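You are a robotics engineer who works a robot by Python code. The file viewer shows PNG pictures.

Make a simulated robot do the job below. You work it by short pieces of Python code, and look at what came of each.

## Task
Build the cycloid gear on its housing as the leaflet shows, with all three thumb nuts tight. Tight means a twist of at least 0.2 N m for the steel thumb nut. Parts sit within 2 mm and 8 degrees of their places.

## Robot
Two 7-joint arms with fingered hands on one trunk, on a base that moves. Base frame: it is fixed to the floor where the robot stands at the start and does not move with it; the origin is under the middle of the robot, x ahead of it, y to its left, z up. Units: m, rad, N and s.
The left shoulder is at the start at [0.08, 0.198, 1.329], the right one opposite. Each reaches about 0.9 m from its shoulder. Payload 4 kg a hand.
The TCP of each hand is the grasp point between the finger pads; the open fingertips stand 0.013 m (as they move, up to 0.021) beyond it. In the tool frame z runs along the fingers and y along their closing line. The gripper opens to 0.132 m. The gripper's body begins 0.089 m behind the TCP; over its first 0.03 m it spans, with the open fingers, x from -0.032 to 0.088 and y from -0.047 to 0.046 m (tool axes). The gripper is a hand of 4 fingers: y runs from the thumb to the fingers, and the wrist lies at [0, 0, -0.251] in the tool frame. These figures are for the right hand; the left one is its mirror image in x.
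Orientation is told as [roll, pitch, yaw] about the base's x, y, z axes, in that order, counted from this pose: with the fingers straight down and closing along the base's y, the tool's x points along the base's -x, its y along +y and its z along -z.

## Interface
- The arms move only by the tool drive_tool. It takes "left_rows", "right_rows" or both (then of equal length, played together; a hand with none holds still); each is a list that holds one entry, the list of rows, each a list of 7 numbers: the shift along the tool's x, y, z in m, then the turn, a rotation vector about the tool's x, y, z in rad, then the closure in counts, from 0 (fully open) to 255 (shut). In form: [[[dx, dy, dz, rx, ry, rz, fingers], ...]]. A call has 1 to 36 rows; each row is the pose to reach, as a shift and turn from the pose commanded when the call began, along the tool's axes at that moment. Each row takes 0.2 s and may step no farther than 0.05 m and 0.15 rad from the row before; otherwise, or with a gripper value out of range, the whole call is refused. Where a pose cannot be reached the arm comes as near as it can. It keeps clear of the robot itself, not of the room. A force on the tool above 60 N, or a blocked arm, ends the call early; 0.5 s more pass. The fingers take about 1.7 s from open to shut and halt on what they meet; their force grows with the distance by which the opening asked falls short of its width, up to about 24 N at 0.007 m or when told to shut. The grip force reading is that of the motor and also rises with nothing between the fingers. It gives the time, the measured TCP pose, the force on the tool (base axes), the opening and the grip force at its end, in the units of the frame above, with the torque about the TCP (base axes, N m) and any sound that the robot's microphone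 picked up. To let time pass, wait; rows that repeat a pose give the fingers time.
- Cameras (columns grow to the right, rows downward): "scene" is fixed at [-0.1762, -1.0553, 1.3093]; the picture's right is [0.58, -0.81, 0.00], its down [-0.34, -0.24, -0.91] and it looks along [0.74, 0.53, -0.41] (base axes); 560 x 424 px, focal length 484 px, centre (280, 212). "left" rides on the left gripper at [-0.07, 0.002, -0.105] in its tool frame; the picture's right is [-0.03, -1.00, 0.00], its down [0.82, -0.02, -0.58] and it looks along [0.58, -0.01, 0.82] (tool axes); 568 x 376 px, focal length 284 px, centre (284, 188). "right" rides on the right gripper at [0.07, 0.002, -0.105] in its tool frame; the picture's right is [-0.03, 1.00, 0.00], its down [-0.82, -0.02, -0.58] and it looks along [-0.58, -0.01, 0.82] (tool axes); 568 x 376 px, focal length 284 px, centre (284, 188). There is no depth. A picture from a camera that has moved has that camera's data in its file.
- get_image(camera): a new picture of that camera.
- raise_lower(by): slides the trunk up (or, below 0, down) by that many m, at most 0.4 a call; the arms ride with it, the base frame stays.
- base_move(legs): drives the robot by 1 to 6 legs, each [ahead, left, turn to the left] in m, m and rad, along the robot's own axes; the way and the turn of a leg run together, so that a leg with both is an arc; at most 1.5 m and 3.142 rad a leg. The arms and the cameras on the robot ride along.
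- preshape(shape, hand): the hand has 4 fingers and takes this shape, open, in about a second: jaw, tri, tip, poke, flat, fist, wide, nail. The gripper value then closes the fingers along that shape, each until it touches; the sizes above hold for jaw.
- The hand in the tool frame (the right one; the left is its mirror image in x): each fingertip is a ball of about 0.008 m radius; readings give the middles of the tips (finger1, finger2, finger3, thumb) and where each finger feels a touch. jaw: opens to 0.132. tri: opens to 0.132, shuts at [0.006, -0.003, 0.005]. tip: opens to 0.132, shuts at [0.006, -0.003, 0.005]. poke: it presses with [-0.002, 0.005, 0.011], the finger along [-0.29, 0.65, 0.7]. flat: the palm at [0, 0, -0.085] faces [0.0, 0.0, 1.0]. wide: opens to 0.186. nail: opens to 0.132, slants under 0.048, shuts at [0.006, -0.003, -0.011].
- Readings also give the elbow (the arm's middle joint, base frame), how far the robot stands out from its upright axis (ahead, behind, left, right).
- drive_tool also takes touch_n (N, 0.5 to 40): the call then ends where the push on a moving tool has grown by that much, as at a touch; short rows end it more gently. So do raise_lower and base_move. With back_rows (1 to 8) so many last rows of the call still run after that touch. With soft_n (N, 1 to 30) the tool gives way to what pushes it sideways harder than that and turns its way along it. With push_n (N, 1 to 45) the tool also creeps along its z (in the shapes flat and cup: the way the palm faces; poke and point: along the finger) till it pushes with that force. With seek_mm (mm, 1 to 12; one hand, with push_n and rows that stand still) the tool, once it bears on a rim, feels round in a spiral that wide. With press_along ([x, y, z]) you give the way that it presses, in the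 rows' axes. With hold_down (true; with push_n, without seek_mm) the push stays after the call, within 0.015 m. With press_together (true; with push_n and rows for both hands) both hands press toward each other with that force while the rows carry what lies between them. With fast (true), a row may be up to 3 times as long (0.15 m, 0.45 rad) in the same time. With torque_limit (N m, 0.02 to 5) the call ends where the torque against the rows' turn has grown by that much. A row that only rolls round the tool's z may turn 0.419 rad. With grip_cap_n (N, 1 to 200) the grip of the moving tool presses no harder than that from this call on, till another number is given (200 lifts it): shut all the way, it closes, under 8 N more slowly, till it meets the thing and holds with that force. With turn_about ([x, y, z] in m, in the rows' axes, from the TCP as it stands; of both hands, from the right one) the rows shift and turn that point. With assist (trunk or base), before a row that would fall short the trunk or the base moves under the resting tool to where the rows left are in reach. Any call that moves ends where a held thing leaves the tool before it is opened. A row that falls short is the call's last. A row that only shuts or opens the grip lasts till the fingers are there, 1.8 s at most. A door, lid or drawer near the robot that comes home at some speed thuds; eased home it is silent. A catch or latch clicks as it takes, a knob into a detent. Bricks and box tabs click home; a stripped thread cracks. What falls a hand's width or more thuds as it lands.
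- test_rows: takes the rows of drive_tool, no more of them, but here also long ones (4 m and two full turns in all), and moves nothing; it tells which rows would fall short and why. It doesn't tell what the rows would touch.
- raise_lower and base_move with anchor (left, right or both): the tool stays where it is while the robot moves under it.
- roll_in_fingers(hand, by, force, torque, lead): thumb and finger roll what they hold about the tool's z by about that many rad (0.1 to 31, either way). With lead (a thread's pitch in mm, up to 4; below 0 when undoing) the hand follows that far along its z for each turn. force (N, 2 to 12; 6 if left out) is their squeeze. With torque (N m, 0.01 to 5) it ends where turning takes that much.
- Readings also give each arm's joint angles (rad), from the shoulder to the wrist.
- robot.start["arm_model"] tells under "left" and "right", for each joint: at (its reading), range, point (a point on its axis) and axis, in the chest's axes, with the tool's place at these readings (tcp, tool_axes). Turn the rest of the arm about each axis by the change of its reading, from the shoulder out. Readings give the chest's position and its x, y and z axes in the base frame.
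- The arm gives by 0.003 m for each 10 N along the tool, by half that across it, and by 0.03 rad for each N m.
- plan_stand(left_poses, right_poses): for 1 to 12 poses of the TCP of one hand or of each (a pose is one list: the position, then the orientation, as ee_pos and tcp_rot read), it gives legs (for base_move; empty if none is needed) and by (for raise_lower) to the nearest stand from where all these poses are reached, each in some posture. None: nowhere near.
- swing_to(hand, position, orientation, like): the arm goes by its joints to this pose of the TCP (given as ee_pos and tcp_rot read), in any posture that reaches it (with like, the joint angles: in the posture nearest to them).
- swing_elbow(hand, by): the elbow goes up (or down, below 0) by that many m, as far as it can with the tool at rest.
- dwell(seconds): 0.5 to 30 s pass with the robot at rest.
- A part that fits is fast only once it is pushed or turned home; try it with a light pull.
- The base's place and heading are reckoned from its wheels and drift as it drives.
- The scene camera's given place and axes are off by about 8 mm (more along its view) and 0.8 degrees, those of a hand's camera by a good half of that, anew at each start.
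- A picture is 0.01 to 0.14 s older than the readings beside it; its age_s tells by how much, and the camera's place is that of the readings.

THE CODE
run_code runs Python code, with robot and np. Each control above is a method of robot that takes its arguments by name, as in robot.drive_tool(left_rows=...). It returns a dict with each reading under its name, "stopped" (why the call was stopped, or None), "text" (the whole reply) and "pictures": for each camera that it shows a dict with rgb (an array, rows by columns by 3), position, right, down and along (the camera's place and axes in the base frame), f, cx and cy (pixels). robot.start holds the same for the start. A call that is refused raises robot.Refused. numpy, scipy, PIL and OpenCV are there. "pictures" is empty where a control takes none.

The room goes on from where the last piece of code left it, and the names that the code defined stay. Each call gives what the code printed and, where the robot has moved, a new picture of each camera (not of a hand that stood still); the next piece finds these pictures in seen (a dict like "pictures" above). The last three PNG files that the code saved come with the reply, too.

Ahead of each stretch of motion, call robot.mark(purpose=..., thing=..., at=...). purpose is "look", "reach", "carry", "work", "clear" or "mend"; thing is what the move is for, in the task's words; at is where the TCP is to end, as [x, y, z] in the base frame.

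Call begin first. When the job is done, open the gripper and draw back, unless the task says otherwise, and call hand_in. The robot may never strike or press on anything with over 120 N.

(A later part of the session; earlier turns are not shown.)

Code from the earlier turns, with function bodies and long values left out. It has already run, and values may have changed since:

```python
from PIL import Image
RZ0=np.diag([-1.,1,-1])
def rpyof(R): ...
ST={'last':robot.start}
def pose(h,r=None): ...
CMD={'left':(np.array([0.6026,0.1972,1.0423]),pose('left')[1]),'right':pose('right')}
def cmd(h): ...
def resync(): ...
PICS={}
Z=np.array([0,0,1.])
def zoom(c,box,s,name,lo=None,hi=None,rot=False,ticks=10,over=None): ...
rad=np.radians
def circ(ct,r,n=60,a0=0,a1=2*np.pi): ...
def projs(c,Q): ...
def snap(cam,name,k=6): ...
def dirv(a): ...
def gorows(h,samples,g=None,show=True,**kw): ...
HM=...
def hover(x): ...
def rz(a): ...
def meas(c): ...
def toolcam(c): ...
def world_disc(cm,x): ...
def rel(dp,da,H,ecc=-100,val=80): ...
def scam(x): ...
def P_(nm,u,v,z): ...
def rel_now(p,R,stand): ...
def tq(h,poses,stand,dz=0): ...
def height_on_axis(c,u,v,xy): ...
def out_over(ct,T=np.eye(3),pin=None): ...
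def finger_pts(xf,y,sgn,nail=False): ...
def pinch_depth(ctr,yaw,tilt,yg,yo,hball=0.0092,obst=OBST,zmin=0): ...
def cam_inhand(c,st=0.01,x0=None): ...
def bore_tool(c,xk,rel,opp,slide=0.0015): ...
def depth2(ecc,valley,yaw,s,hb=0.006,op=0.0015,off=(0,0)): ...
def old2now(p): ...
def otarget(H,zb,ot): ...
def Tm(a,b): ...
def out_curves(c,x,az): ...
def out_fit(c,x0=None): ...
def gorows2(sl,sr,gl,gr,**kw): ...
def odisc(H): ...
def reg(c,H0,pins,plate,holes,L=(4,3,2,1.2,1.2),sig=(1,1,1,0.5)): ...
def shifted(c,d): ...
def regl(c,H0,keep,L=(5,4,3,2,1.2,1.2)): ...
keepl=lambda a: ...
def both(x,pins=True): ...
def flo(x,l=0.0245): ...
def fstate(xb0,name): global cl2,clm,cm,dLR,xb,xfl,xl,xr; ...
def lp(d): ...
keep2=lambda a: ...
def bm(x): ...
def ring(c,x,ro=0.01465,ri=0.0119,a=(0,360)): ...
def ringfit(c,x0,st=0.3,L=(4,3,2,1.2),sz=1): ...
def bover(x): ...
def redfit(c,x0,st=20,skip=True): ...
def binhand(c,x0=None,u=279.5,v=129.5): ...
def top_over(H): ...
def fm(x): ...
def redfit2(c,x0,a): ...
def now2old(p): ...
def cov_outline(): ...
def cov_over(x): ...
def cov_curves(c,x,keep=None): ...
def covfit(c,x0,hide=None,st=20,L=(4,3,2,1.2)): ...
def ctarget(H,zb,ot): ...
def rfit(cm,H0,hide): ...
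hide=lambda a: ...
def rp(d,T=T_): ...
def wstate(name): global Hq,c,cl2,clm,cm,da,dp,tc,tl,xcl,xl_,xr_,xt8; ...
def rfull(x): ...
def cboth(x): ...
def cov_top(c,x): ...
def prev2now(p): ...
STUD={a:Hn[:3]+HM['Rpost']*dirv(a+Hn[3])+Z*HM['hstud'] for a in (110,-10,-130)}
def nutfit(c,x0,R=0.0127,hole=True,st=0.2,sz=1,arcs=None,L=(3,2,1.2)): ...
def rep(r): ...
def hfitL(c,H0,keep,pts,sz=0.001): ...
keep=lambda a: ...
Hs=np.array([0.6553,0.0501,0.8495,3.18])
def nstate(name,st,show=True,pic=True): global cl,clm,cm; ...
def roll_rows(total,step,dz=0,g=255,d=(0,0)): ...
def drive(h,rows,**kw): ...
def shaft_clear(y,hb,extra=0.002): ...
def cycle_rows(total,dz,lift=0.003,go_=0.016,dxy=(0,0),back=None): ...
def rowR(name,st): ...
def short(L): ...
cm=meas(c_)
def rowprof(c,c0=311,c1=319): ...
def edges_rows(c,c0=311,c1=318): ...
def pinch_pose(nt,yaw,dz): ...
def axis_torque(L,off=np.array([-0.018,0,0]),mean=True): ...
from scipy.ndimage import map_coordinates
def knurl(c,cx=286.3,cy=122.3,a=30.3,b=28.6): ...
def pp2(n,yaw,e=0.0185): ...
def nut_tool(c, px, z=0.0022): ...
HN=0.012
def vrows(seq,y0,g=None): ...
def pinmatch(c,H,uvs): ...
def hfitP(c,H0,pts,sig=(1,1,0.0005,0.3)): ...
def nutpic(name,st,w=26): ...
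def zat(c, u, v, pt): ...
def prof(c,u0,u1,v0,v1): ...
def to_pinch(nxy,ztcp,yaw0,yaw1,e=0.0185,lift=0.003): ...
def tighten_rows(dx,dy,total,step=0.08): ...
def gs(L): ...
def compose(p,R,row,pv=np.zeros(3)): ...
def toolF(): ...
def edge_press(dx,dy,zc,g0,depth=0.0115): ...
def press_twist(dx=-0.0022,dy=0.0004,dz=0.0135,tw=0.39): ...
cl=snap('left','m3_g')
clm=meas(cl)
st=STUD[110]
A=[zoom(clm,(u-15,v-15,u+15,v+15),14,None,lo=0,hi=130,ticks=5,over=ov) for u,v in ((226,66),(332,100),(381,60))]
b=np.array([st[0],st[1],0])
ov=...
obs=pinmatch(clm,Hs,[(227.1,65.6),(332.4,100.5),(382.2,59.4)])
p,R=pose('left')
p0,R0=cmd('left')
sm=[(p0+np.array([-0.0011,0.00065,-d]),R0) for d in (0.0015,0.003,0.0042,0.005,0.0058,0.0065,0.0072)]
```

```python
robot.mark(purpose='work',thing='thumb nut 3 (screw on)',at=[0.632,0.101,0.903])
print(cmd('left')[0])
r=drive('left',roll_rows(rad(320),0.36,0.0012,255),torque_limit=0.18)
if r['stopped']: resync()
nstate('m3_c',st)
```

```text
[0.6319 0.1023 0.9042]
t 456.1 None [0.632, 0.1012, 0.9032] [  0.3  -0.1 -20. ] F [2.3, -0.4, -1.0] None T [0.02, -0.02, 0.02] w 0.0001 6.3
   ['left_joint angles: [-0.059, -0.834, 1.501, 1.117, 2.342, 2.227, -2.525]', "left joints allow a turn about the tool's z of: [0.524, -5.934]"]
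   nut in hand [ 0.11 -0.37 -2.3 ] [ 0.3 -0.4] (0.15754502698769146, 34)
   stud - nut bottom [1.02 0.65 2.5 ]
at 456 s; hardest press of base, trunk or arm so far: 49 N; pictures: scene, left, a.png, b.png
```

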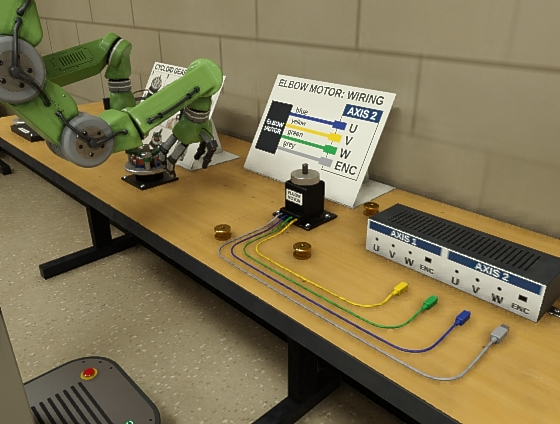

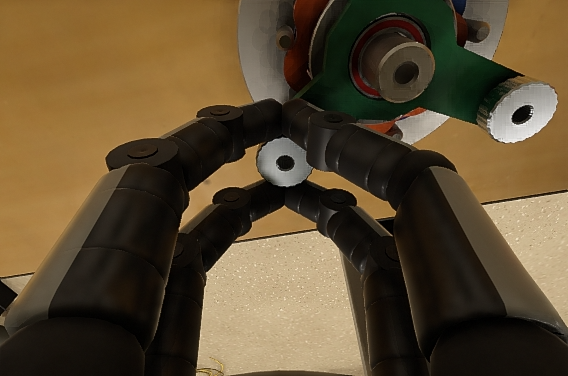

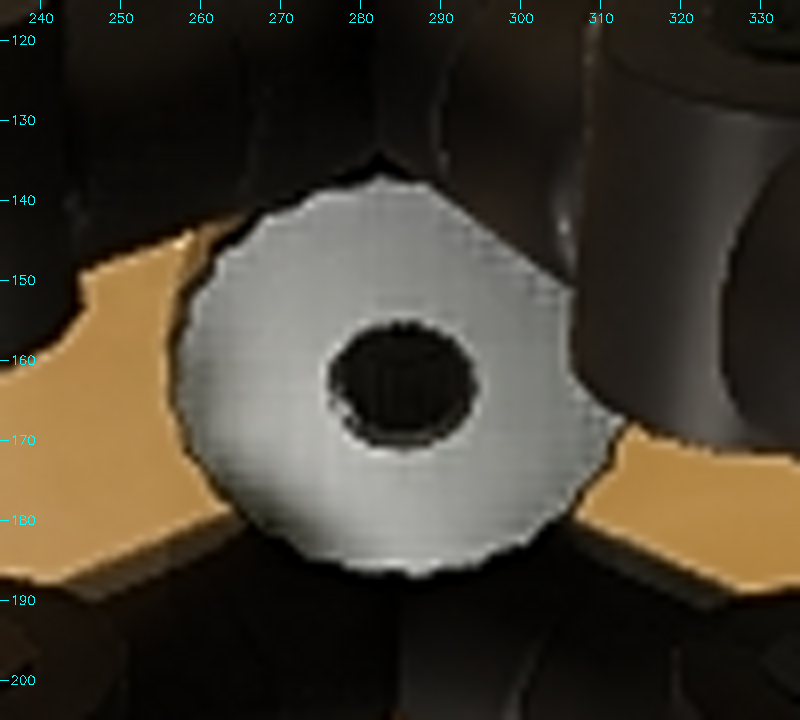

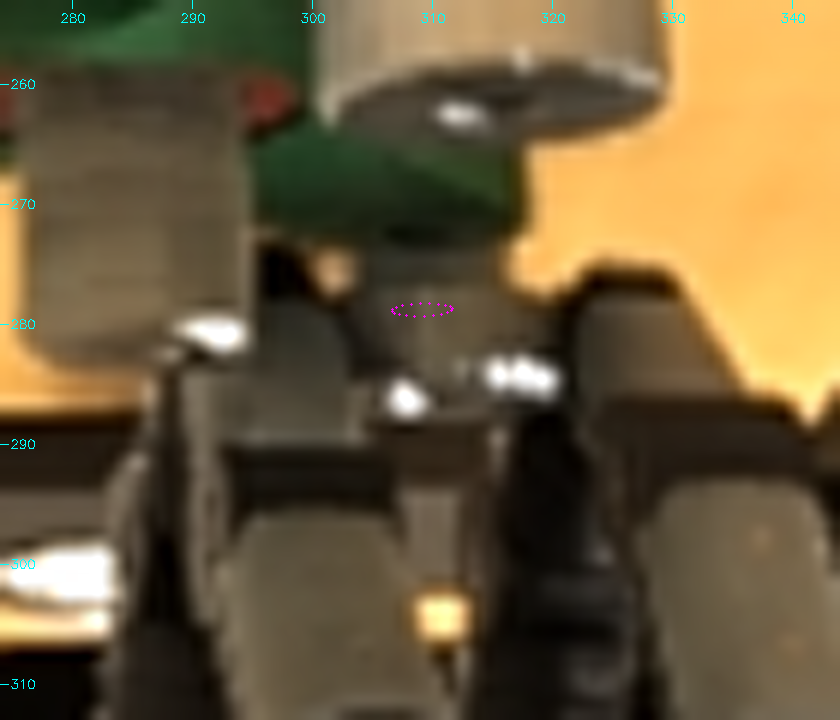

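```python
def nutpic3(name):
    c=meas(snap('right',name));return zoom(c,(290,258,330,296),10,None,lo=0,hi=130,ticks=5)
ims=[zoom(cm,(290,258,330,296),10,None,lo=0,hi=130,ticks=5)]
for k in range(3):
    d=cmd('left')[1].T@np.array([0.0004,0,0])
    r=drive('left',cycle_rows(rad(320),0.0,back=rad(325 if k==0 else 320),dxy=(float(d[0]),float(d[1])) if k==0 else (0,0)),torque_limit=0.15,grip_cap_n=8);short(ST['last'])
    print(ST['last']['left_fingertips'],ST['last']['left_joint angles'])
    ims.append(nutpic3('m3_r%d'%k))
    cl=snap('left','m3_d%d'%k);xn=nutfit(toolcam(cl),[0,0,-0.003,0,0],arcs=[(60,120),(150,210)],st=0.5,sz=0.003,L=(5,3,2,1.2));print('nut top',np.round(xn[0][:3]*1000,2),round(pose('left')[0][2]+xn[0][2],4))
    if r['stopped'] or 'lean' in r['text']: resync();break
Image.fromarray(np.hstack(ims)).save('c.png')
```

```text
464.7 None [0.6326, 0.101, 0.9025] [  0.2   0.1 -15. ] [-0.5, -2.1, 1.1] [0.01, 0.03, 0.03] 8.1 ['left_touch: [[-0.0128, 0.0016, 0.0038], -, -, [-0.0124, -0.0026, 0.0051]]']
[[-0.0183, 0.0021, 0.0039], [0.018, 0.0045, 0.0043], [0.018, -0.0054, 0.0054], [-0.0191, -0.0058, 0.0051]] [-0.059, -0.824, 1.491, 1.121, 2.337, 2.238, -2.447]
nut top [-0.34 -0.24 -2.36] 0.9001
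473.2 None [0.6325, 0.1014, 0.9024] [  0.5   0.2 -14.8] [3.2, -0.5, 0.1] [0.0, 0.0, -0.01] 7.2 []
[[-0.018, 0.004, 0.0055], [0.018, 0.0045, 0.0043], [0.018, -0.0054, 0.0054], [-0.0189, -0.0037, 0.0041]] [-0.061, -0.834, 1.508, 1.114, 2.334, 2.239, -2.445]
nut top [-0.09 -0.67 -3.13] 0.8993
482.3 None [0.6322, 0.101, 0.902] [  0.3   0.1 -15.1] [1.3, -0.3, -0.6] [0.0, 0.02, 0.05] 5.5 []
[[-0.0179, 0.0069, 0.0049], [0.018, 0.0045, 0.0043], [0.018, -0.0056, 0.0056], [-0.0188, -0.0043, 0.0054]] [-0.059, -0.822, 1.485, 1.14, 2.321, 2.262, -2.461]
nut top [ 0.27 -0.17 -3.31] 0.8987
at 482 s; hardest press of base, trunk or arm so far: 49 N; pictures: scene, left, c.png
```

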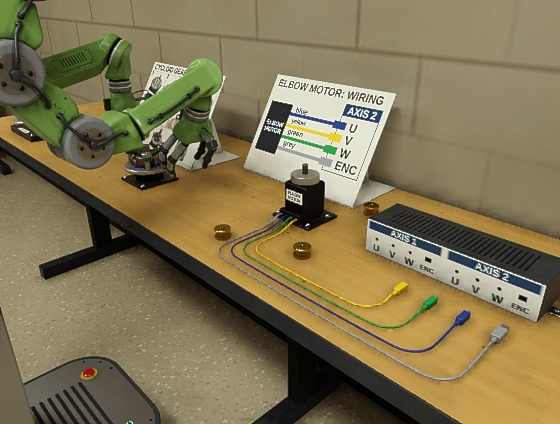

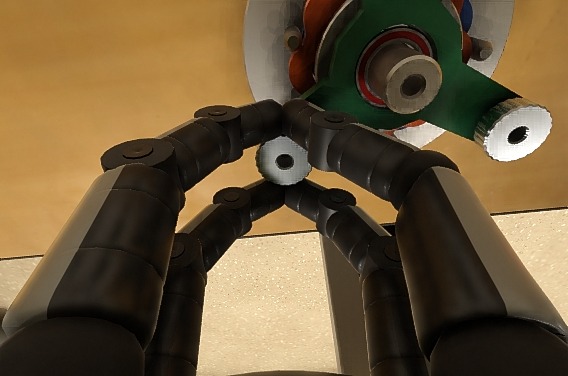

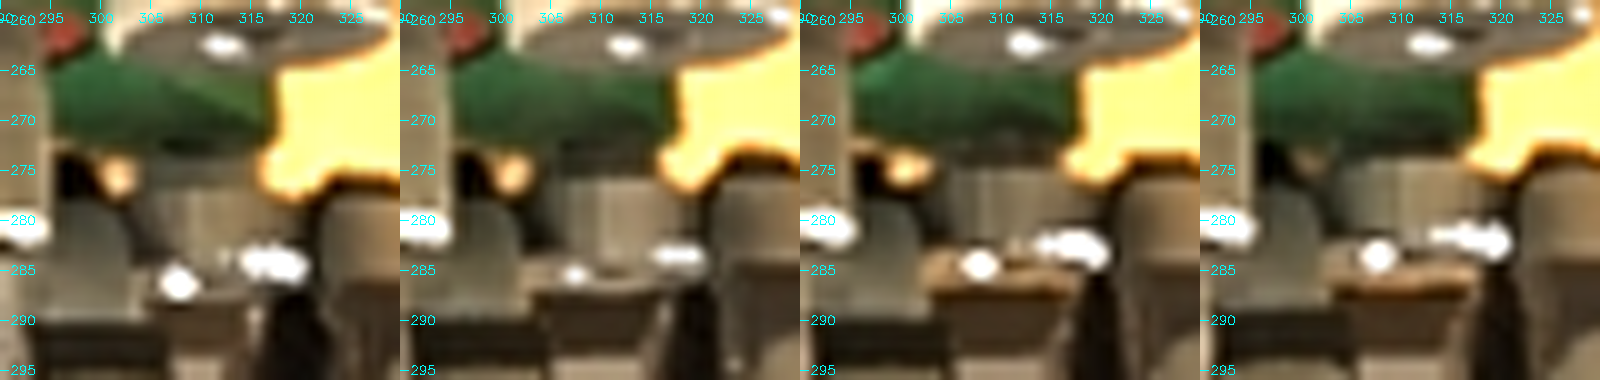

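```python
cr=meas(snap('right','m3_rr',k=12))
def hl(c,u,v,r=3):
    a=c['rgb'][int(v)-r:int(v)+r+1,int(u)-r:int(u)+r+1].astype(float).mean(2);w=np.clip(a-0.6*a.max(),0,None)
    yy,xx_=np.mgrid[int(v)-r:int(v)+r+1,int(u)-r:int(u)+r+1];return (w*xx_).sum()/w.sum()+0.5,(w*yy).sum()/w.sum()+0.5
def zat(c,u,v,pt):
    zs=np.linspace(0.87,0.92,501);q=projs(c,np.array([[pt[0],pt[1],z] for z in zs]));return zs[np.argmin(abs(q[:,1]-v))]
for nm,c,u,v,k in (('n1',cr,312.5,262.3,-130),('n2',meas(PICS['m3_r']),228.5,275.3,-10),('n1b',meas(PICS['m3_r']),312.5,262.3,-130),('n3',cr,307.7,283.6,110)):
    uu,vv=hl(c,u,v,2);print(nm,round(uu,2),round(vv,2),round(zat(c,uu,vv,STUD[k]),4))
zoom(cr,(205,228,345,300),8,'b.png',lo=0,hi=170)
```

```text
n1 312.89 262.5 0.8975
n2 228.16 275.91 0.8991
n1b 311.84 262.49 0.8992
n3 307.86 283.67 0.897
at 482 s; hardest press of base, trunk or arm so far: 49 N; pictures: b.png
```

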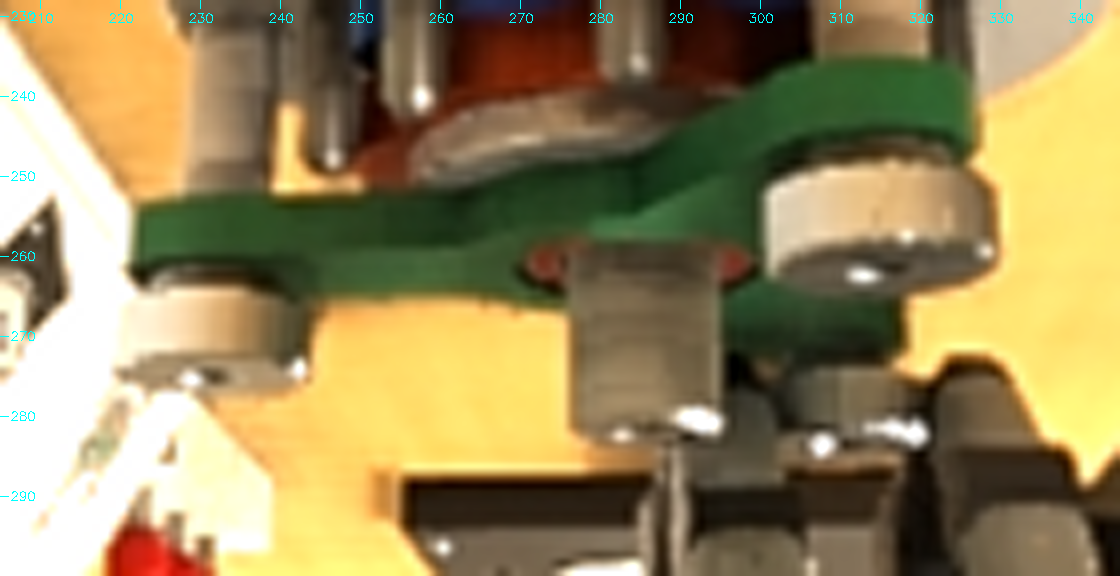

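```python
print(cmd('left')[0]);ims=ims[-1:]
r=drive('left',cycle_rows(rad(320),0.0),torque_limit=0.12);short(ST['last'])
if r['stopped']: resync()
print(ST['last']['left_fingertips'],ST['last']['left_joint angles'])
ims.append(nutpic3('m3_r3'));c=meas(PICS['m3_r3']);print(hl(c,307.7,283,2),hl(c,312.5,262.3,2))
cl=snap('left','m3_d3');xn=nutfit(toolcam(cl),[0,0,-0.003,0,0],arcs=[(60,120),(150,210)],st=0.5,sz=0.003,L=(5,3,2,1.2));print('nut top',np.round(xn[0][:3]*1000,2),round(pose('left')[0][2]+xn[0][2],4))
Image.fromarray(np.hstack(ims)).save('c.png')
print([ (k,np.round(hl(meas(PICS[k]),307.7,v,2),2),np.round(hl(meas(PICS[k]),312.5,262.3,2),2)) for k,v in (('m3_cr',286.4),('m3_r0',285.5),('m3_r1',284.5),('m3_r2',283.6))])
```

```text
[0.6323 0.1023 0.9015]
491.2 None [0.633, 0.1007, 0.902] [  0.3   0.1 -15.1] [-0.4, -0.4, 0.7] [0.07, 0.05, 0.02] 6.4 []
[[-0.0178, 0.0064, 0.0055], [0.0169, 0.003, 0.0037], [0.0187, -0.0051, 0.0052], [-0.0201, -0.0054, 0.0054]] [-0.061, -0.806, 1.466, 1.147, 2.314, 2.272, -2.468]
(np.float64(307.6393811955542), np.float64(285.0584259537398)) (np.float64(312.64454482279365), np.float64(262.4444058373871))
nut top [-0.59 -0.14 -4.92] 0.8971
[('m3_cr', array([307.91, 286.33]), array([312.28, 262.52])), ('m3_r0', array([307.59, 285.51]), array([312.49, 262.58])), ('m3_r1', array([308. , 284.5]), array([312.62, 262.48])), ('m3_r2', array([307.86, 283.67]), array([312.89, 262.5 ]))]
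at 491 s; hardest press of base, trunk or arm so far: 49 N; pictures: scene, c.png
```

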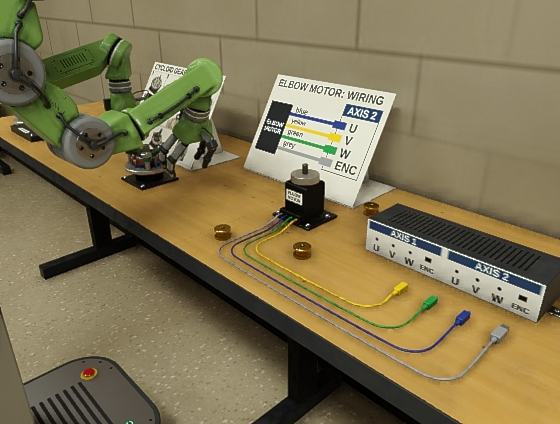

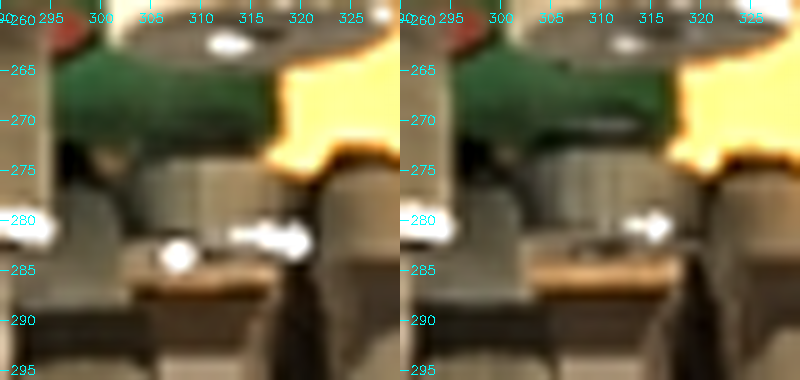

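```python
N3=np.array([0.632,0.1022]);y0=np.degrees(rpyof(cmd('left')[1])[2]);print(y0)
rows=to_pinch(N3,0.9066,y0,303,e=0.018,lift=0.004)
robot.mark(purpose='work',thing='thumb nut 3 (tighten)',at=[float(v) for v in pp2([N3[0],N3[1],0.9066],303,0.018)[0]])
t=robot.test_rows(left_rows=[rows])['text'].split('\n')[0];print(t)
if t.startswith('every'):
    r=drive('left',rows);short(ST['last']);print(cmd('left')[0],ST['last']['left_joint angles'],ST['last']['left_fingertips'])
    cl=snap('left','m3_p');clm=meas(cl);zoom(cl,(230,70,345,165),9,'a.png')
    cr=meas(snap('right','m3_pr',k=12));zoom(cr,(270,245,345,305),14,'b.png',lo=0,hi=170)
```

```text
-14.999999999999973
every row is in reach
496.1 None [0.623, 0.1165, 0.9068] [  0.4   0.1 -56.9] [-0.2, 0.9, -0.2] [-0.02, 0.01, -0.02] 0.0 []
[0.6222 0.1173 0.9066] [-0.019, -0.396, 0.675, 1.791, 1.822, 2.88, 2.552] [[-0.0181, 0.0251, 0.0047], [0.0186, 0.0253, 0.0053], [0.0179, -0.0254, 0.0055], [-0.02, -0.0253, 0.0058]]
at 496 s; hardest press of base, trunk or arm so far: 49 N; pictures: scene, left, a.png, b.png
```

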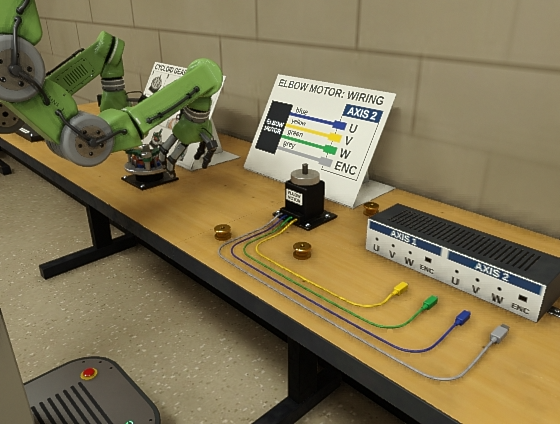

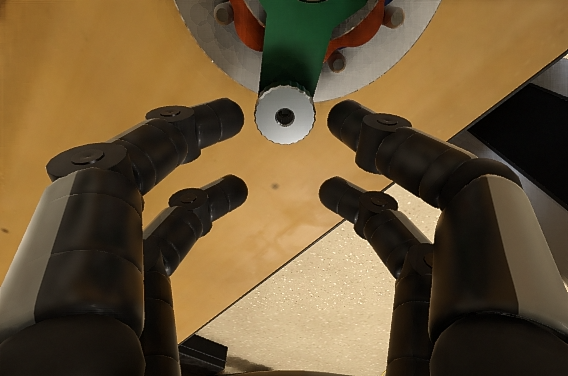

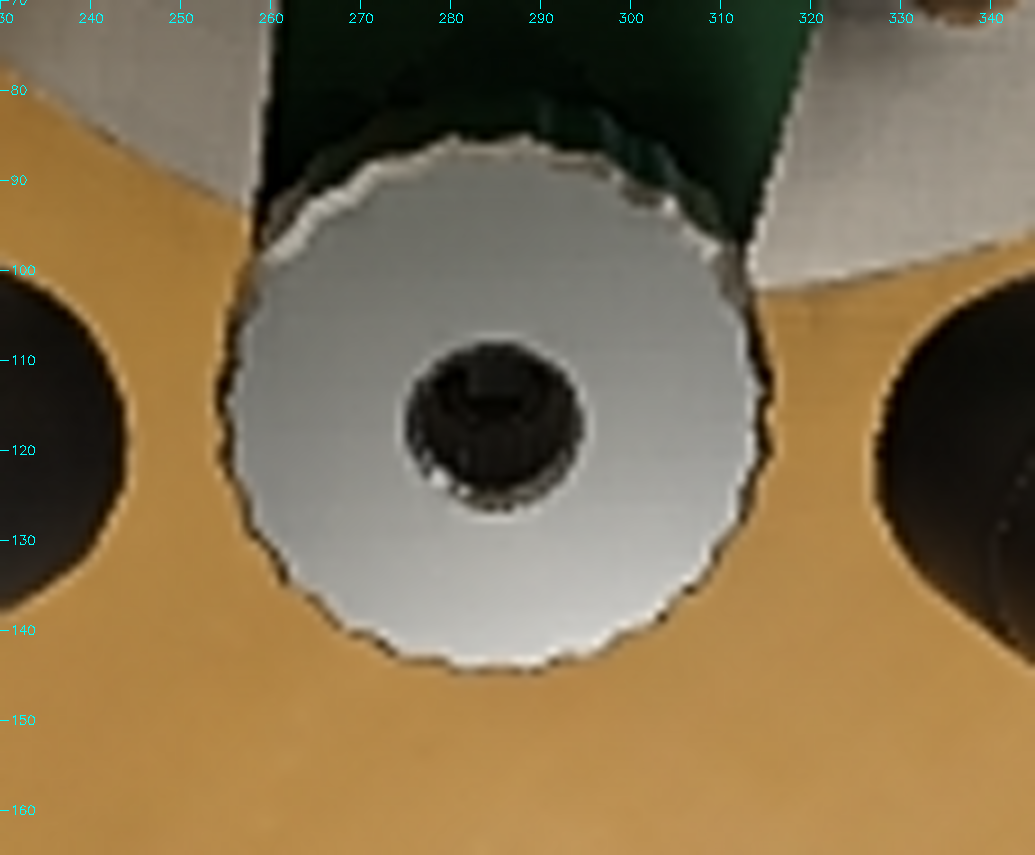

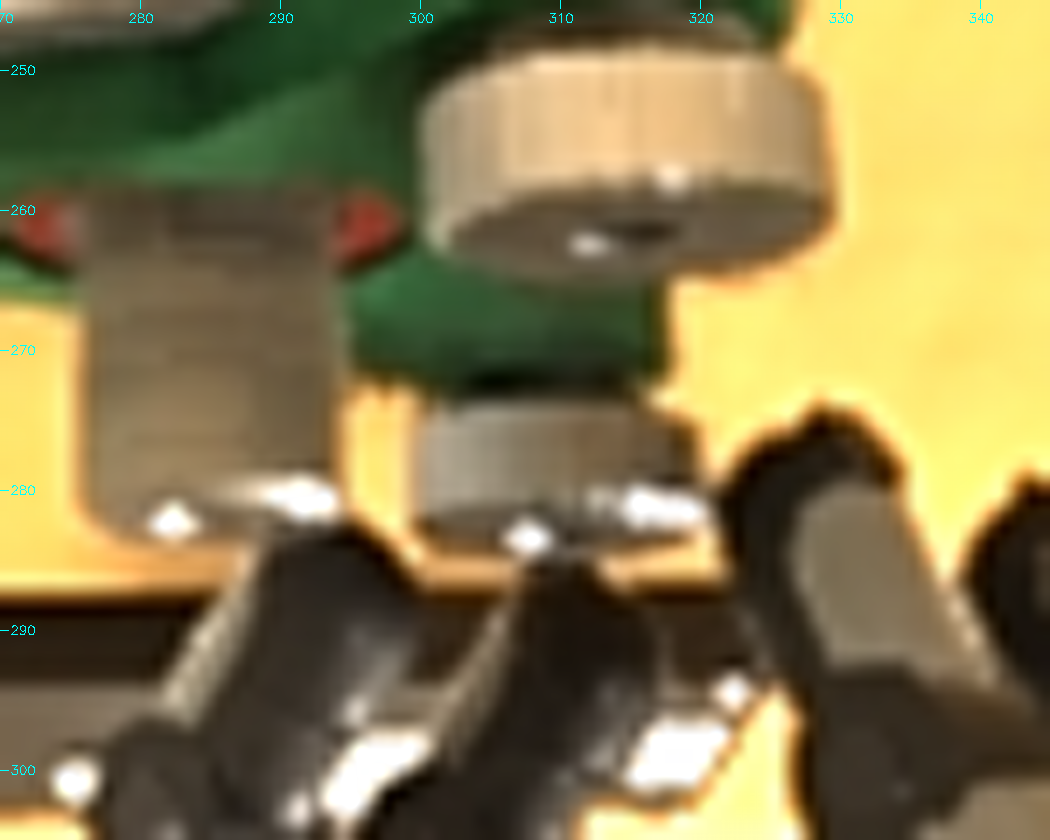

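```python
A=[zoom(PICS[k],(294,264,326,292),12,None,lo=0,hi=130,ticks=5) for k in ('m3_r2','m3_rr','m3_r3','m3_pr')]
Image.fromarray(np.hstack(A)).save('a.png')
cl=snap('left','m3_p',k=16)
B=[zoom(PICS[k],(u-13,v-13,u+13,v+13),14,None,lo=0,hi=70,ticks=5) for k,u,v in (('m1_e5',287,117),('m2_e0',282,114),('m2_e1b',285,121),('m3_p',285,117))]
Image.fromarray(np.hstack(B)).save('b.png')
```

```text
at 496 s; hardest press of base, trunk or arm so far: 49 N; pictures: a.png, b.png
```

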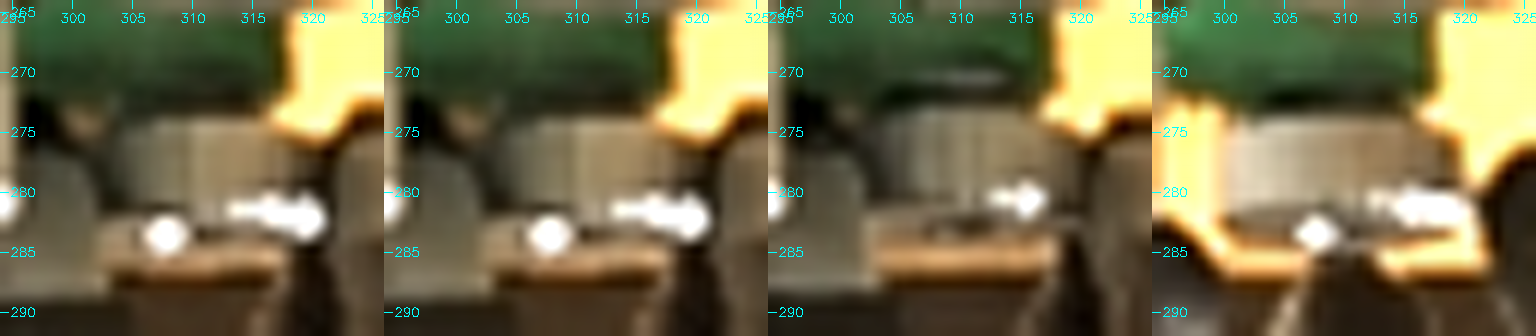

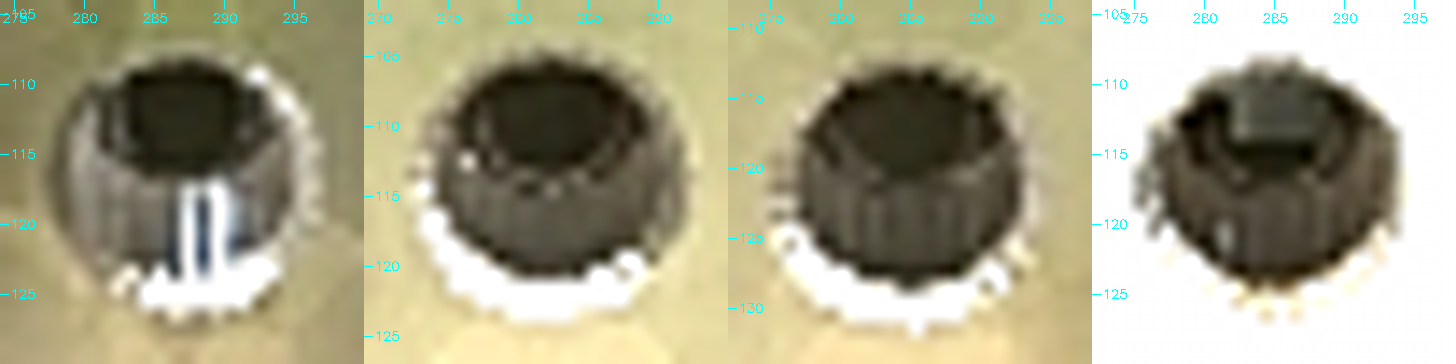

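```python
pc,Rc_=cmd('left')
rows=[[0,0,0,0,0,0,255],[0,0,0,0,0,0,255],[0,0,-0.0009,0,0,0,255]]+[[0,0,-0.0016,0,0,0,255]]*3
r=drive('left',rows,grip_cap_n=10);gs(ST['last']);CMD['left']=compose(pc,Rc_,rows[-1][:6]);print(toolF())
cl=snap('left','m3_e1');zoom(cl,(230,70,345,165),9,'a.png')
```

```text
498.2 None [0.6229, 0.1164, 0.9087] -57.0 w 0.0101 8.6 
 tips [[-0.0182, 0.0139, 0.0042], [0.0181, 0.0059, 0.0051], [0.0176, -0.0072, 0.0045], [-0.0192, -0.0121, 0.0045]] 
 touch [[-0.0175, 0.0122, 0.0117], None, None, [-0.0186, -0.0129, 0.0121]] 
 F [2.1, -0.2, 4.8] [1.17, 0.86, 2.64] T [-0.11, -0.04, 0.03]
(array([ 0.1,  1.5, -2.6]), array([ 0.03, -0.11, -0.03]))
at 498 s; hardest press of base, trunk or arm so far: 49 N; pictures: scene, left, a.png
```

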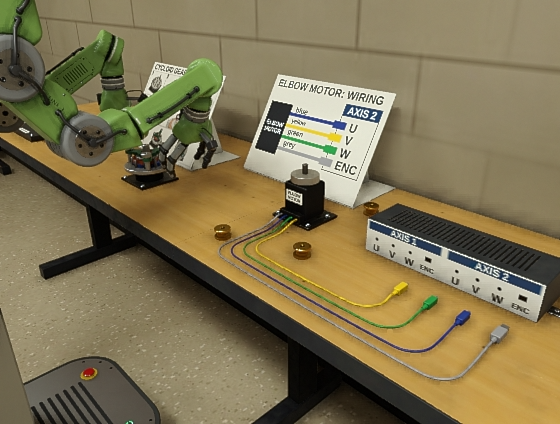

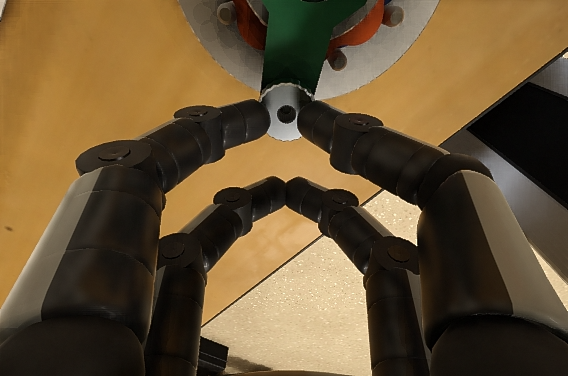

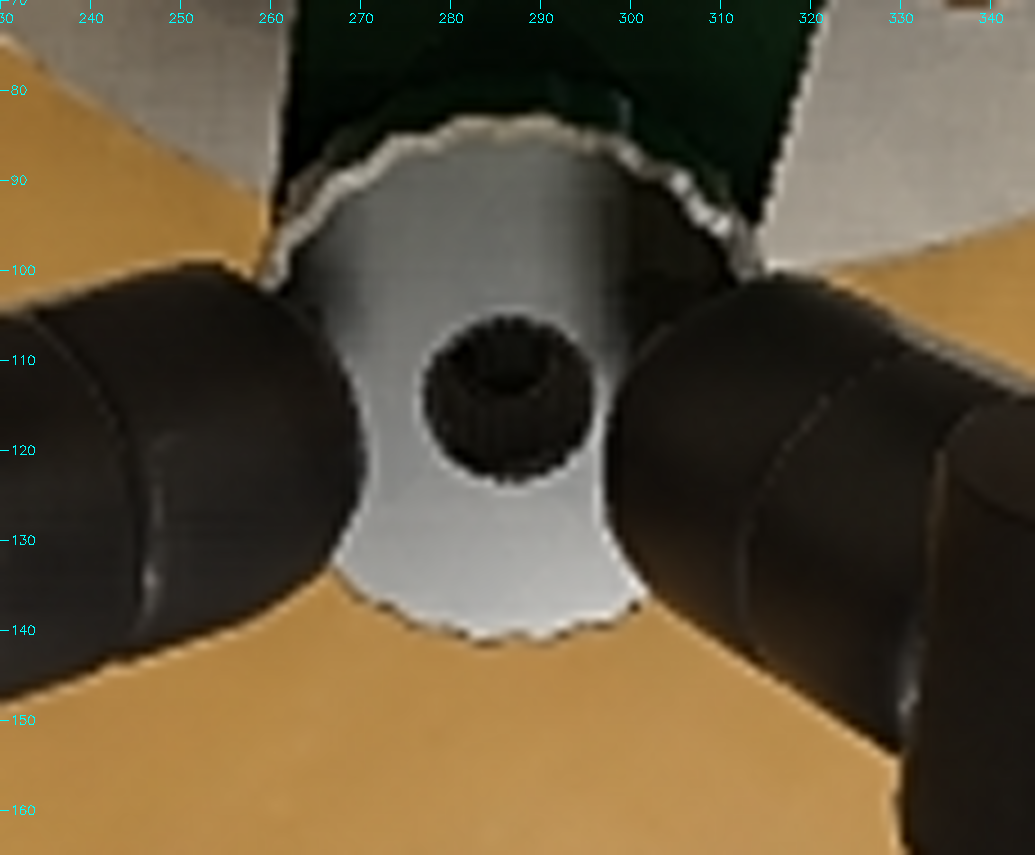

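```python
pc,Rc_=cmd('left');pv=np.array([-0.018,-0.0007,0])
dx,dy,dz=-0.0022,0.0003,0.0155
rows=[[dx*f,dy*f,dz*f,0,0,0,255] for f in (0.2,0.5,0.8,0.97)]+[[dx,dy,dz,0,0,float(a),255] for a in np.linspace(0.04,0.52,7)]
r=drive('left',rows,turn_about=[float(v) for v in pv],torque_limit=0.42);gs(ST['last']);short(ST['last'])
if r['stopped']: resync()
else: CMD['left']=compose(pc,Rc_,rows[-1][:6],pv)
print('axis torque',axis_torque(ST['last'],off=pv),toolF(),ST['last']['left_joint angles'])
cl=snap('left','m3_e2');zoom(cl,(230,70,345,165),9,'a.png')
```

```text
500.8 None [0.6326, 0.1171, 0.9081] -86.5 w 0.0162 9.3 
 tips [[-0.0176, 0.0135, 0.0016], [0.0175, 0.0036, 0.0045], [0.0184, -0.0066, 0.0043], [-0.0194, -0.0123, 0.0019]] 
 touch [[-0.0178, 0.0114, 0.0103], None, None, [-0.0181, -0.0131, 0.0092]] 
 F [-6.5, 6.8, 36.0] None T [-0.63, 0.25, 0.04]
500.8 None [0.6326, 0.1171, 0.9081] [  0.7  -1.  -86.5] [-6.5, 6.8, 36.0] [-0.63, 0.25, 0.04] 9.3 ['left_touch: [[-0.0178, 0.0114, 0.0103], -, -, [-0.0181, -0.0131, 0.0092]]']
axis torque 0.15423425530038656 (array([  6.6,  -5.6, -36.2]), array([ 0.29, -0.61, -0.05])) [0.007, -0.386, 0.712, 1.728, 1.937, 2.78, 2.112]
at 501 s; hardest press of base, trunk or arm so far: 49 N; pictures: scene, left, a.png
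```

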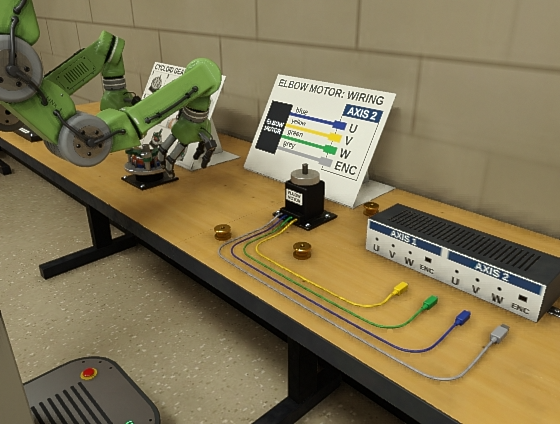

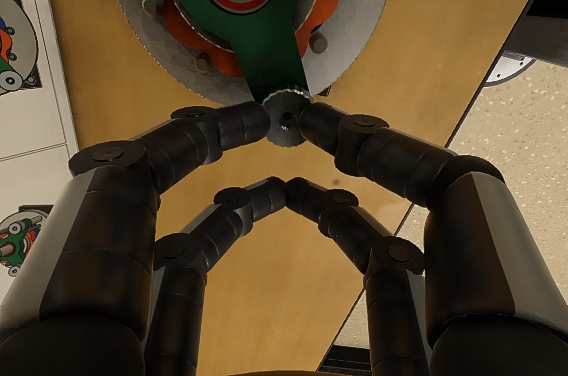

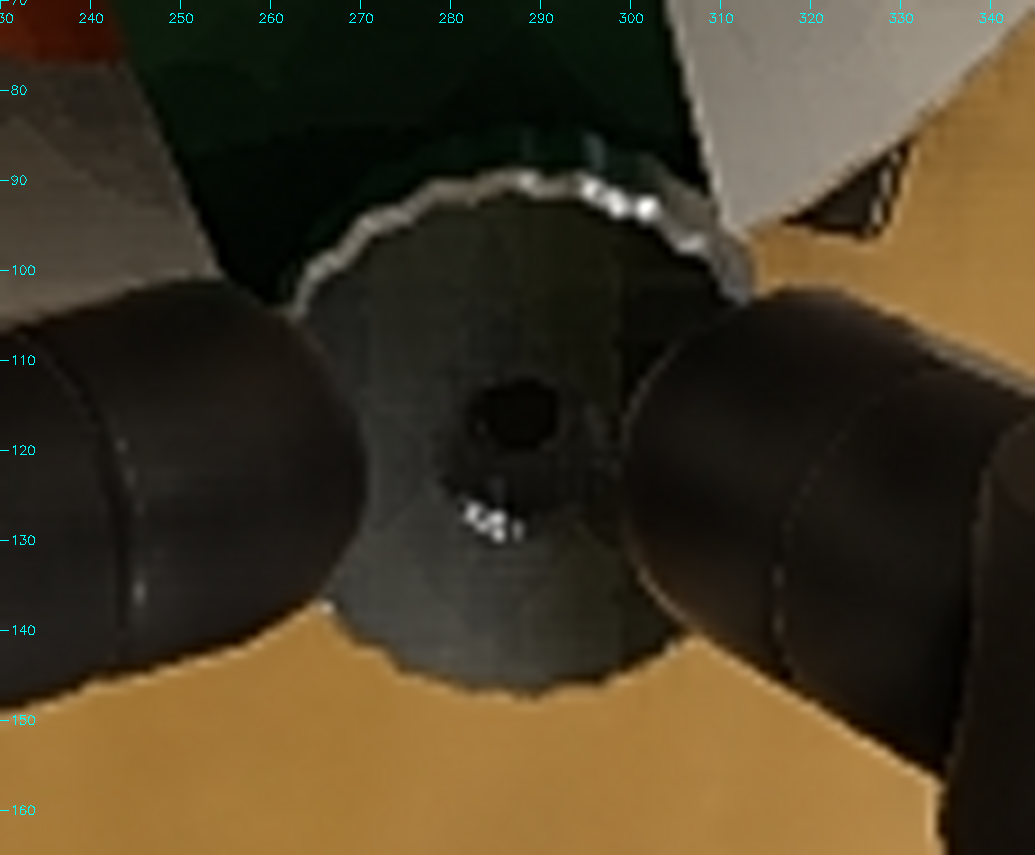

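```python
pc,Rc_=cmd('left')
rows=[[0.0022*f,-0.0016*f,0.0005,0,0,float(a),255] for f,a in zip((0.5,1,1,1,1,1,1),np.linspace(0.04,0.5,7))]
r=drive('left',rows,turn_about=[float(v) for v in pv],torque_limit=0.36);gs(ST['last']);short(ST['last'])
if r['stopped']: resync()
else: CMD['left']=compose(pc,Rc_,rows[-1][:6],pv)
print('axis torque',axis_torque(ST['last'],off=pv),toolF(),ST['last']['left_joint angles'])
cl=snap('left','m3_e3');zoom(cl,(230,70,345,165),9,'a.png')
```

```text
502.7 None [0.6417, 0.1166, 0.9074] -114.9 w 0.0157 10.5 
 tips [[-0.0176, 0.0135, 0.0016], [0.0175, 0.0036, 0.0045], [0.0184, -0.0066, 0.0043], [-0.0195, -0.0128, 0.0018]] 
 touch [[-0.0192, 0.011, 0.0098], None, None, [-0.0186, -0.0134, 0.0102]] 
 F [-2.1, 1.8, 36.8] None T [-0.52, 0.51, 0.17]
502.7 None [0.6417, 0.1166, 0.9074] [   0.9   -0.8 -114.9] [-2.1, 1.8, 36.8] [-0.52, 0.51, 0.17] 10.5 ['left_touch: [[-0.0192, 0.011, 0.0098], -, -, [-0.0186, -0.0134, 0.0102]]']
axis torque 0.21845457993560313 (array([  0.2,  -2.1, -36.8]), array([ 0.24, -0.68, -0.18])) [0.009, -0.405, 0.799, 1.634, 1.991, 2.723, 1.663]
at 503 s; hardest press of base, trunk or arm so far: 49 N; pictures: scene, left, a.png
```

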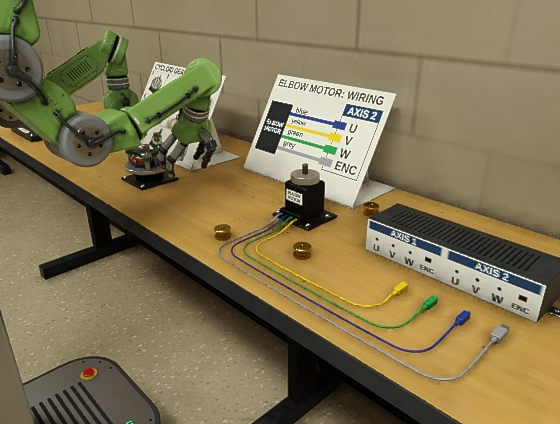

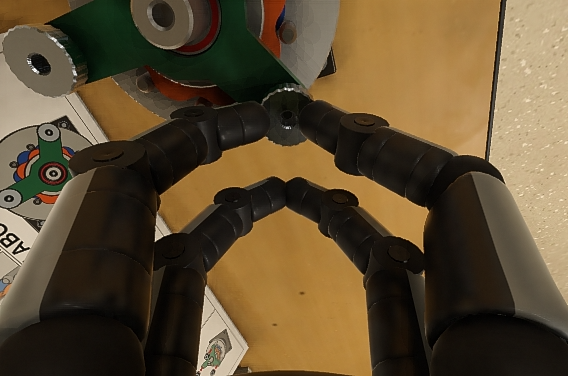

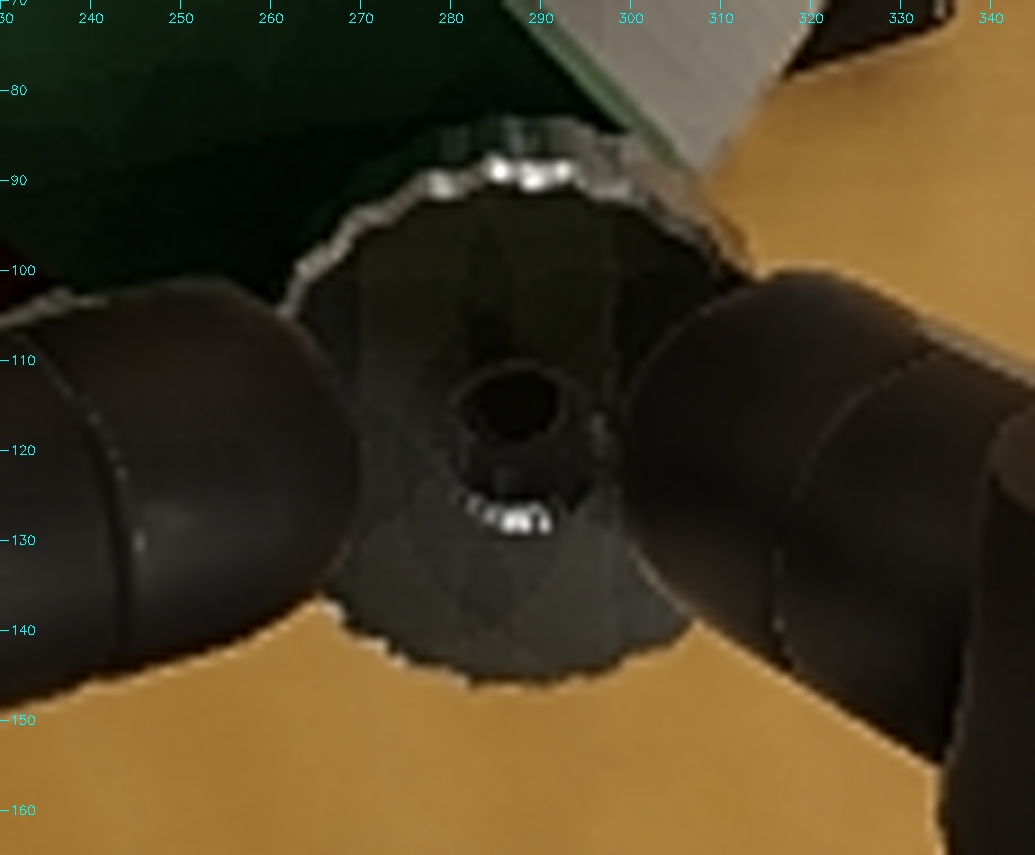

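```python
def phase(c,cx,cy,a=29.6,b=28.2):
    # knurl phase (deg) from the far outline, and the unwrapped strip
    x=nutfit(toolcam(c),[0.018,-0.001,-0.010,0,0],arcs=[(140,220)],st=0.01,sz=0.0002,L=(7,4,2,1.2))[0]
    tc=toolcam(c);th=np.arange(140,220.1,0.5);rr=np.linspace(0.0110,0.0142,33)
    P=np.array([[x[:3]+r_*dirv(t)-Z*0.0005 for t in th] for r_ in rr]).reshape(-1,3);q=projs(tc,P)
    im=map_coordinates(c['rgb'].astype(float)[...,0],[q[:,1]-0.5,q[:,0]-0.5],order=3).reshape(len(rr),-1)
    lo,hi=im[:4].mean(0),im[-4:].mean(0);e=((im-lo)/(hi-lo+1e-6)).sum(0);e=e-np.polyval(np.polyfit(th,e,2),th)
    z=(e*np.exp(1j*np.radians(th)*24)).sum();return round(np.degrees(np.angle(z))/24,1),round(abs(z)/len(th),2),im
pc,Rc_=cmd('left')
rows=[[0,-0.0004,0.0005,0,0,float(a),255] for a in np.linspace(0.04,rad(22.5),6)]
r=drive('left',rows,turn_about=[float(v) for v in pv],torque_limit=0.25);gs(ST['last']);short(ST['last'])
if r['stopped']: resync()
else: CMD['left']=compose(pc,Rc_,rows[-1][:6],pv)
print('axis torque',axis_torque(ST['last'],off=pv),toolF())
cl=snap('left','m3_e4');zoom(cl,(230,70,345,165),9,'a.png')
S_=[]
for k in ('m3_e1','m3_e2','m3_e3','m3_e4'):
    ph=phase(PICS[k],0,0);print(k,ph[:2]);S_.append(ph[2])
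Image.fromarray(np.clip(np.vstack(S_)*1.3,0,255).astype(np.uint8)).resize((966,660),Image.BICUBIC).save('b.png')
```

```text
504.4 None [0.646, 0.1121, 0.9084] -137.2 w 0.0156 10.2 
 tips [[-0.0176, 0.0135, 0.0016], [0.0175, 0.0036, 0.0045], [0.0184, -0.0066, 0.0043], [-0.0195, -0.0128, 0.0018]] 
 touch [[-0.0189, 0.0111, 0.0101], None, None, [-0.0185, -0.013, 0.01]] 
 F [-0.6, 1.5, 36.1] None T [-0.3, 0.68, 0.32]
504.4 None [0.646, 0.1121, 0.9084] [   0.5   -0.6 -137.2] [-0.6, 1.5, 36.1] [-0.3, 0.68, 0.32] 10.2 ['left_touch: [[-0.0189, 0.0111, 0.0101], -, -, [-0.0185, -0.013, 0.01]]']
axis torque 0.3475564541947418 (array([  0.2,  -1.2, -36.1]), array([ 0.24, -0.7 , -0.33]))
m3_e1 (np.float64(4.1), np.float64(16.24))
m3_e2 (np.float64(-4.0), np.float64(0.61))
m3_e3 (np.float64(-2.6), np.float64(0.94))
m3_e4 (np.float64(0.4), np.float64(0.82))
at 504 s; hardest press of base, trunk or arm so far: 49 N; pictures: scene, left, a.png, b.png
```

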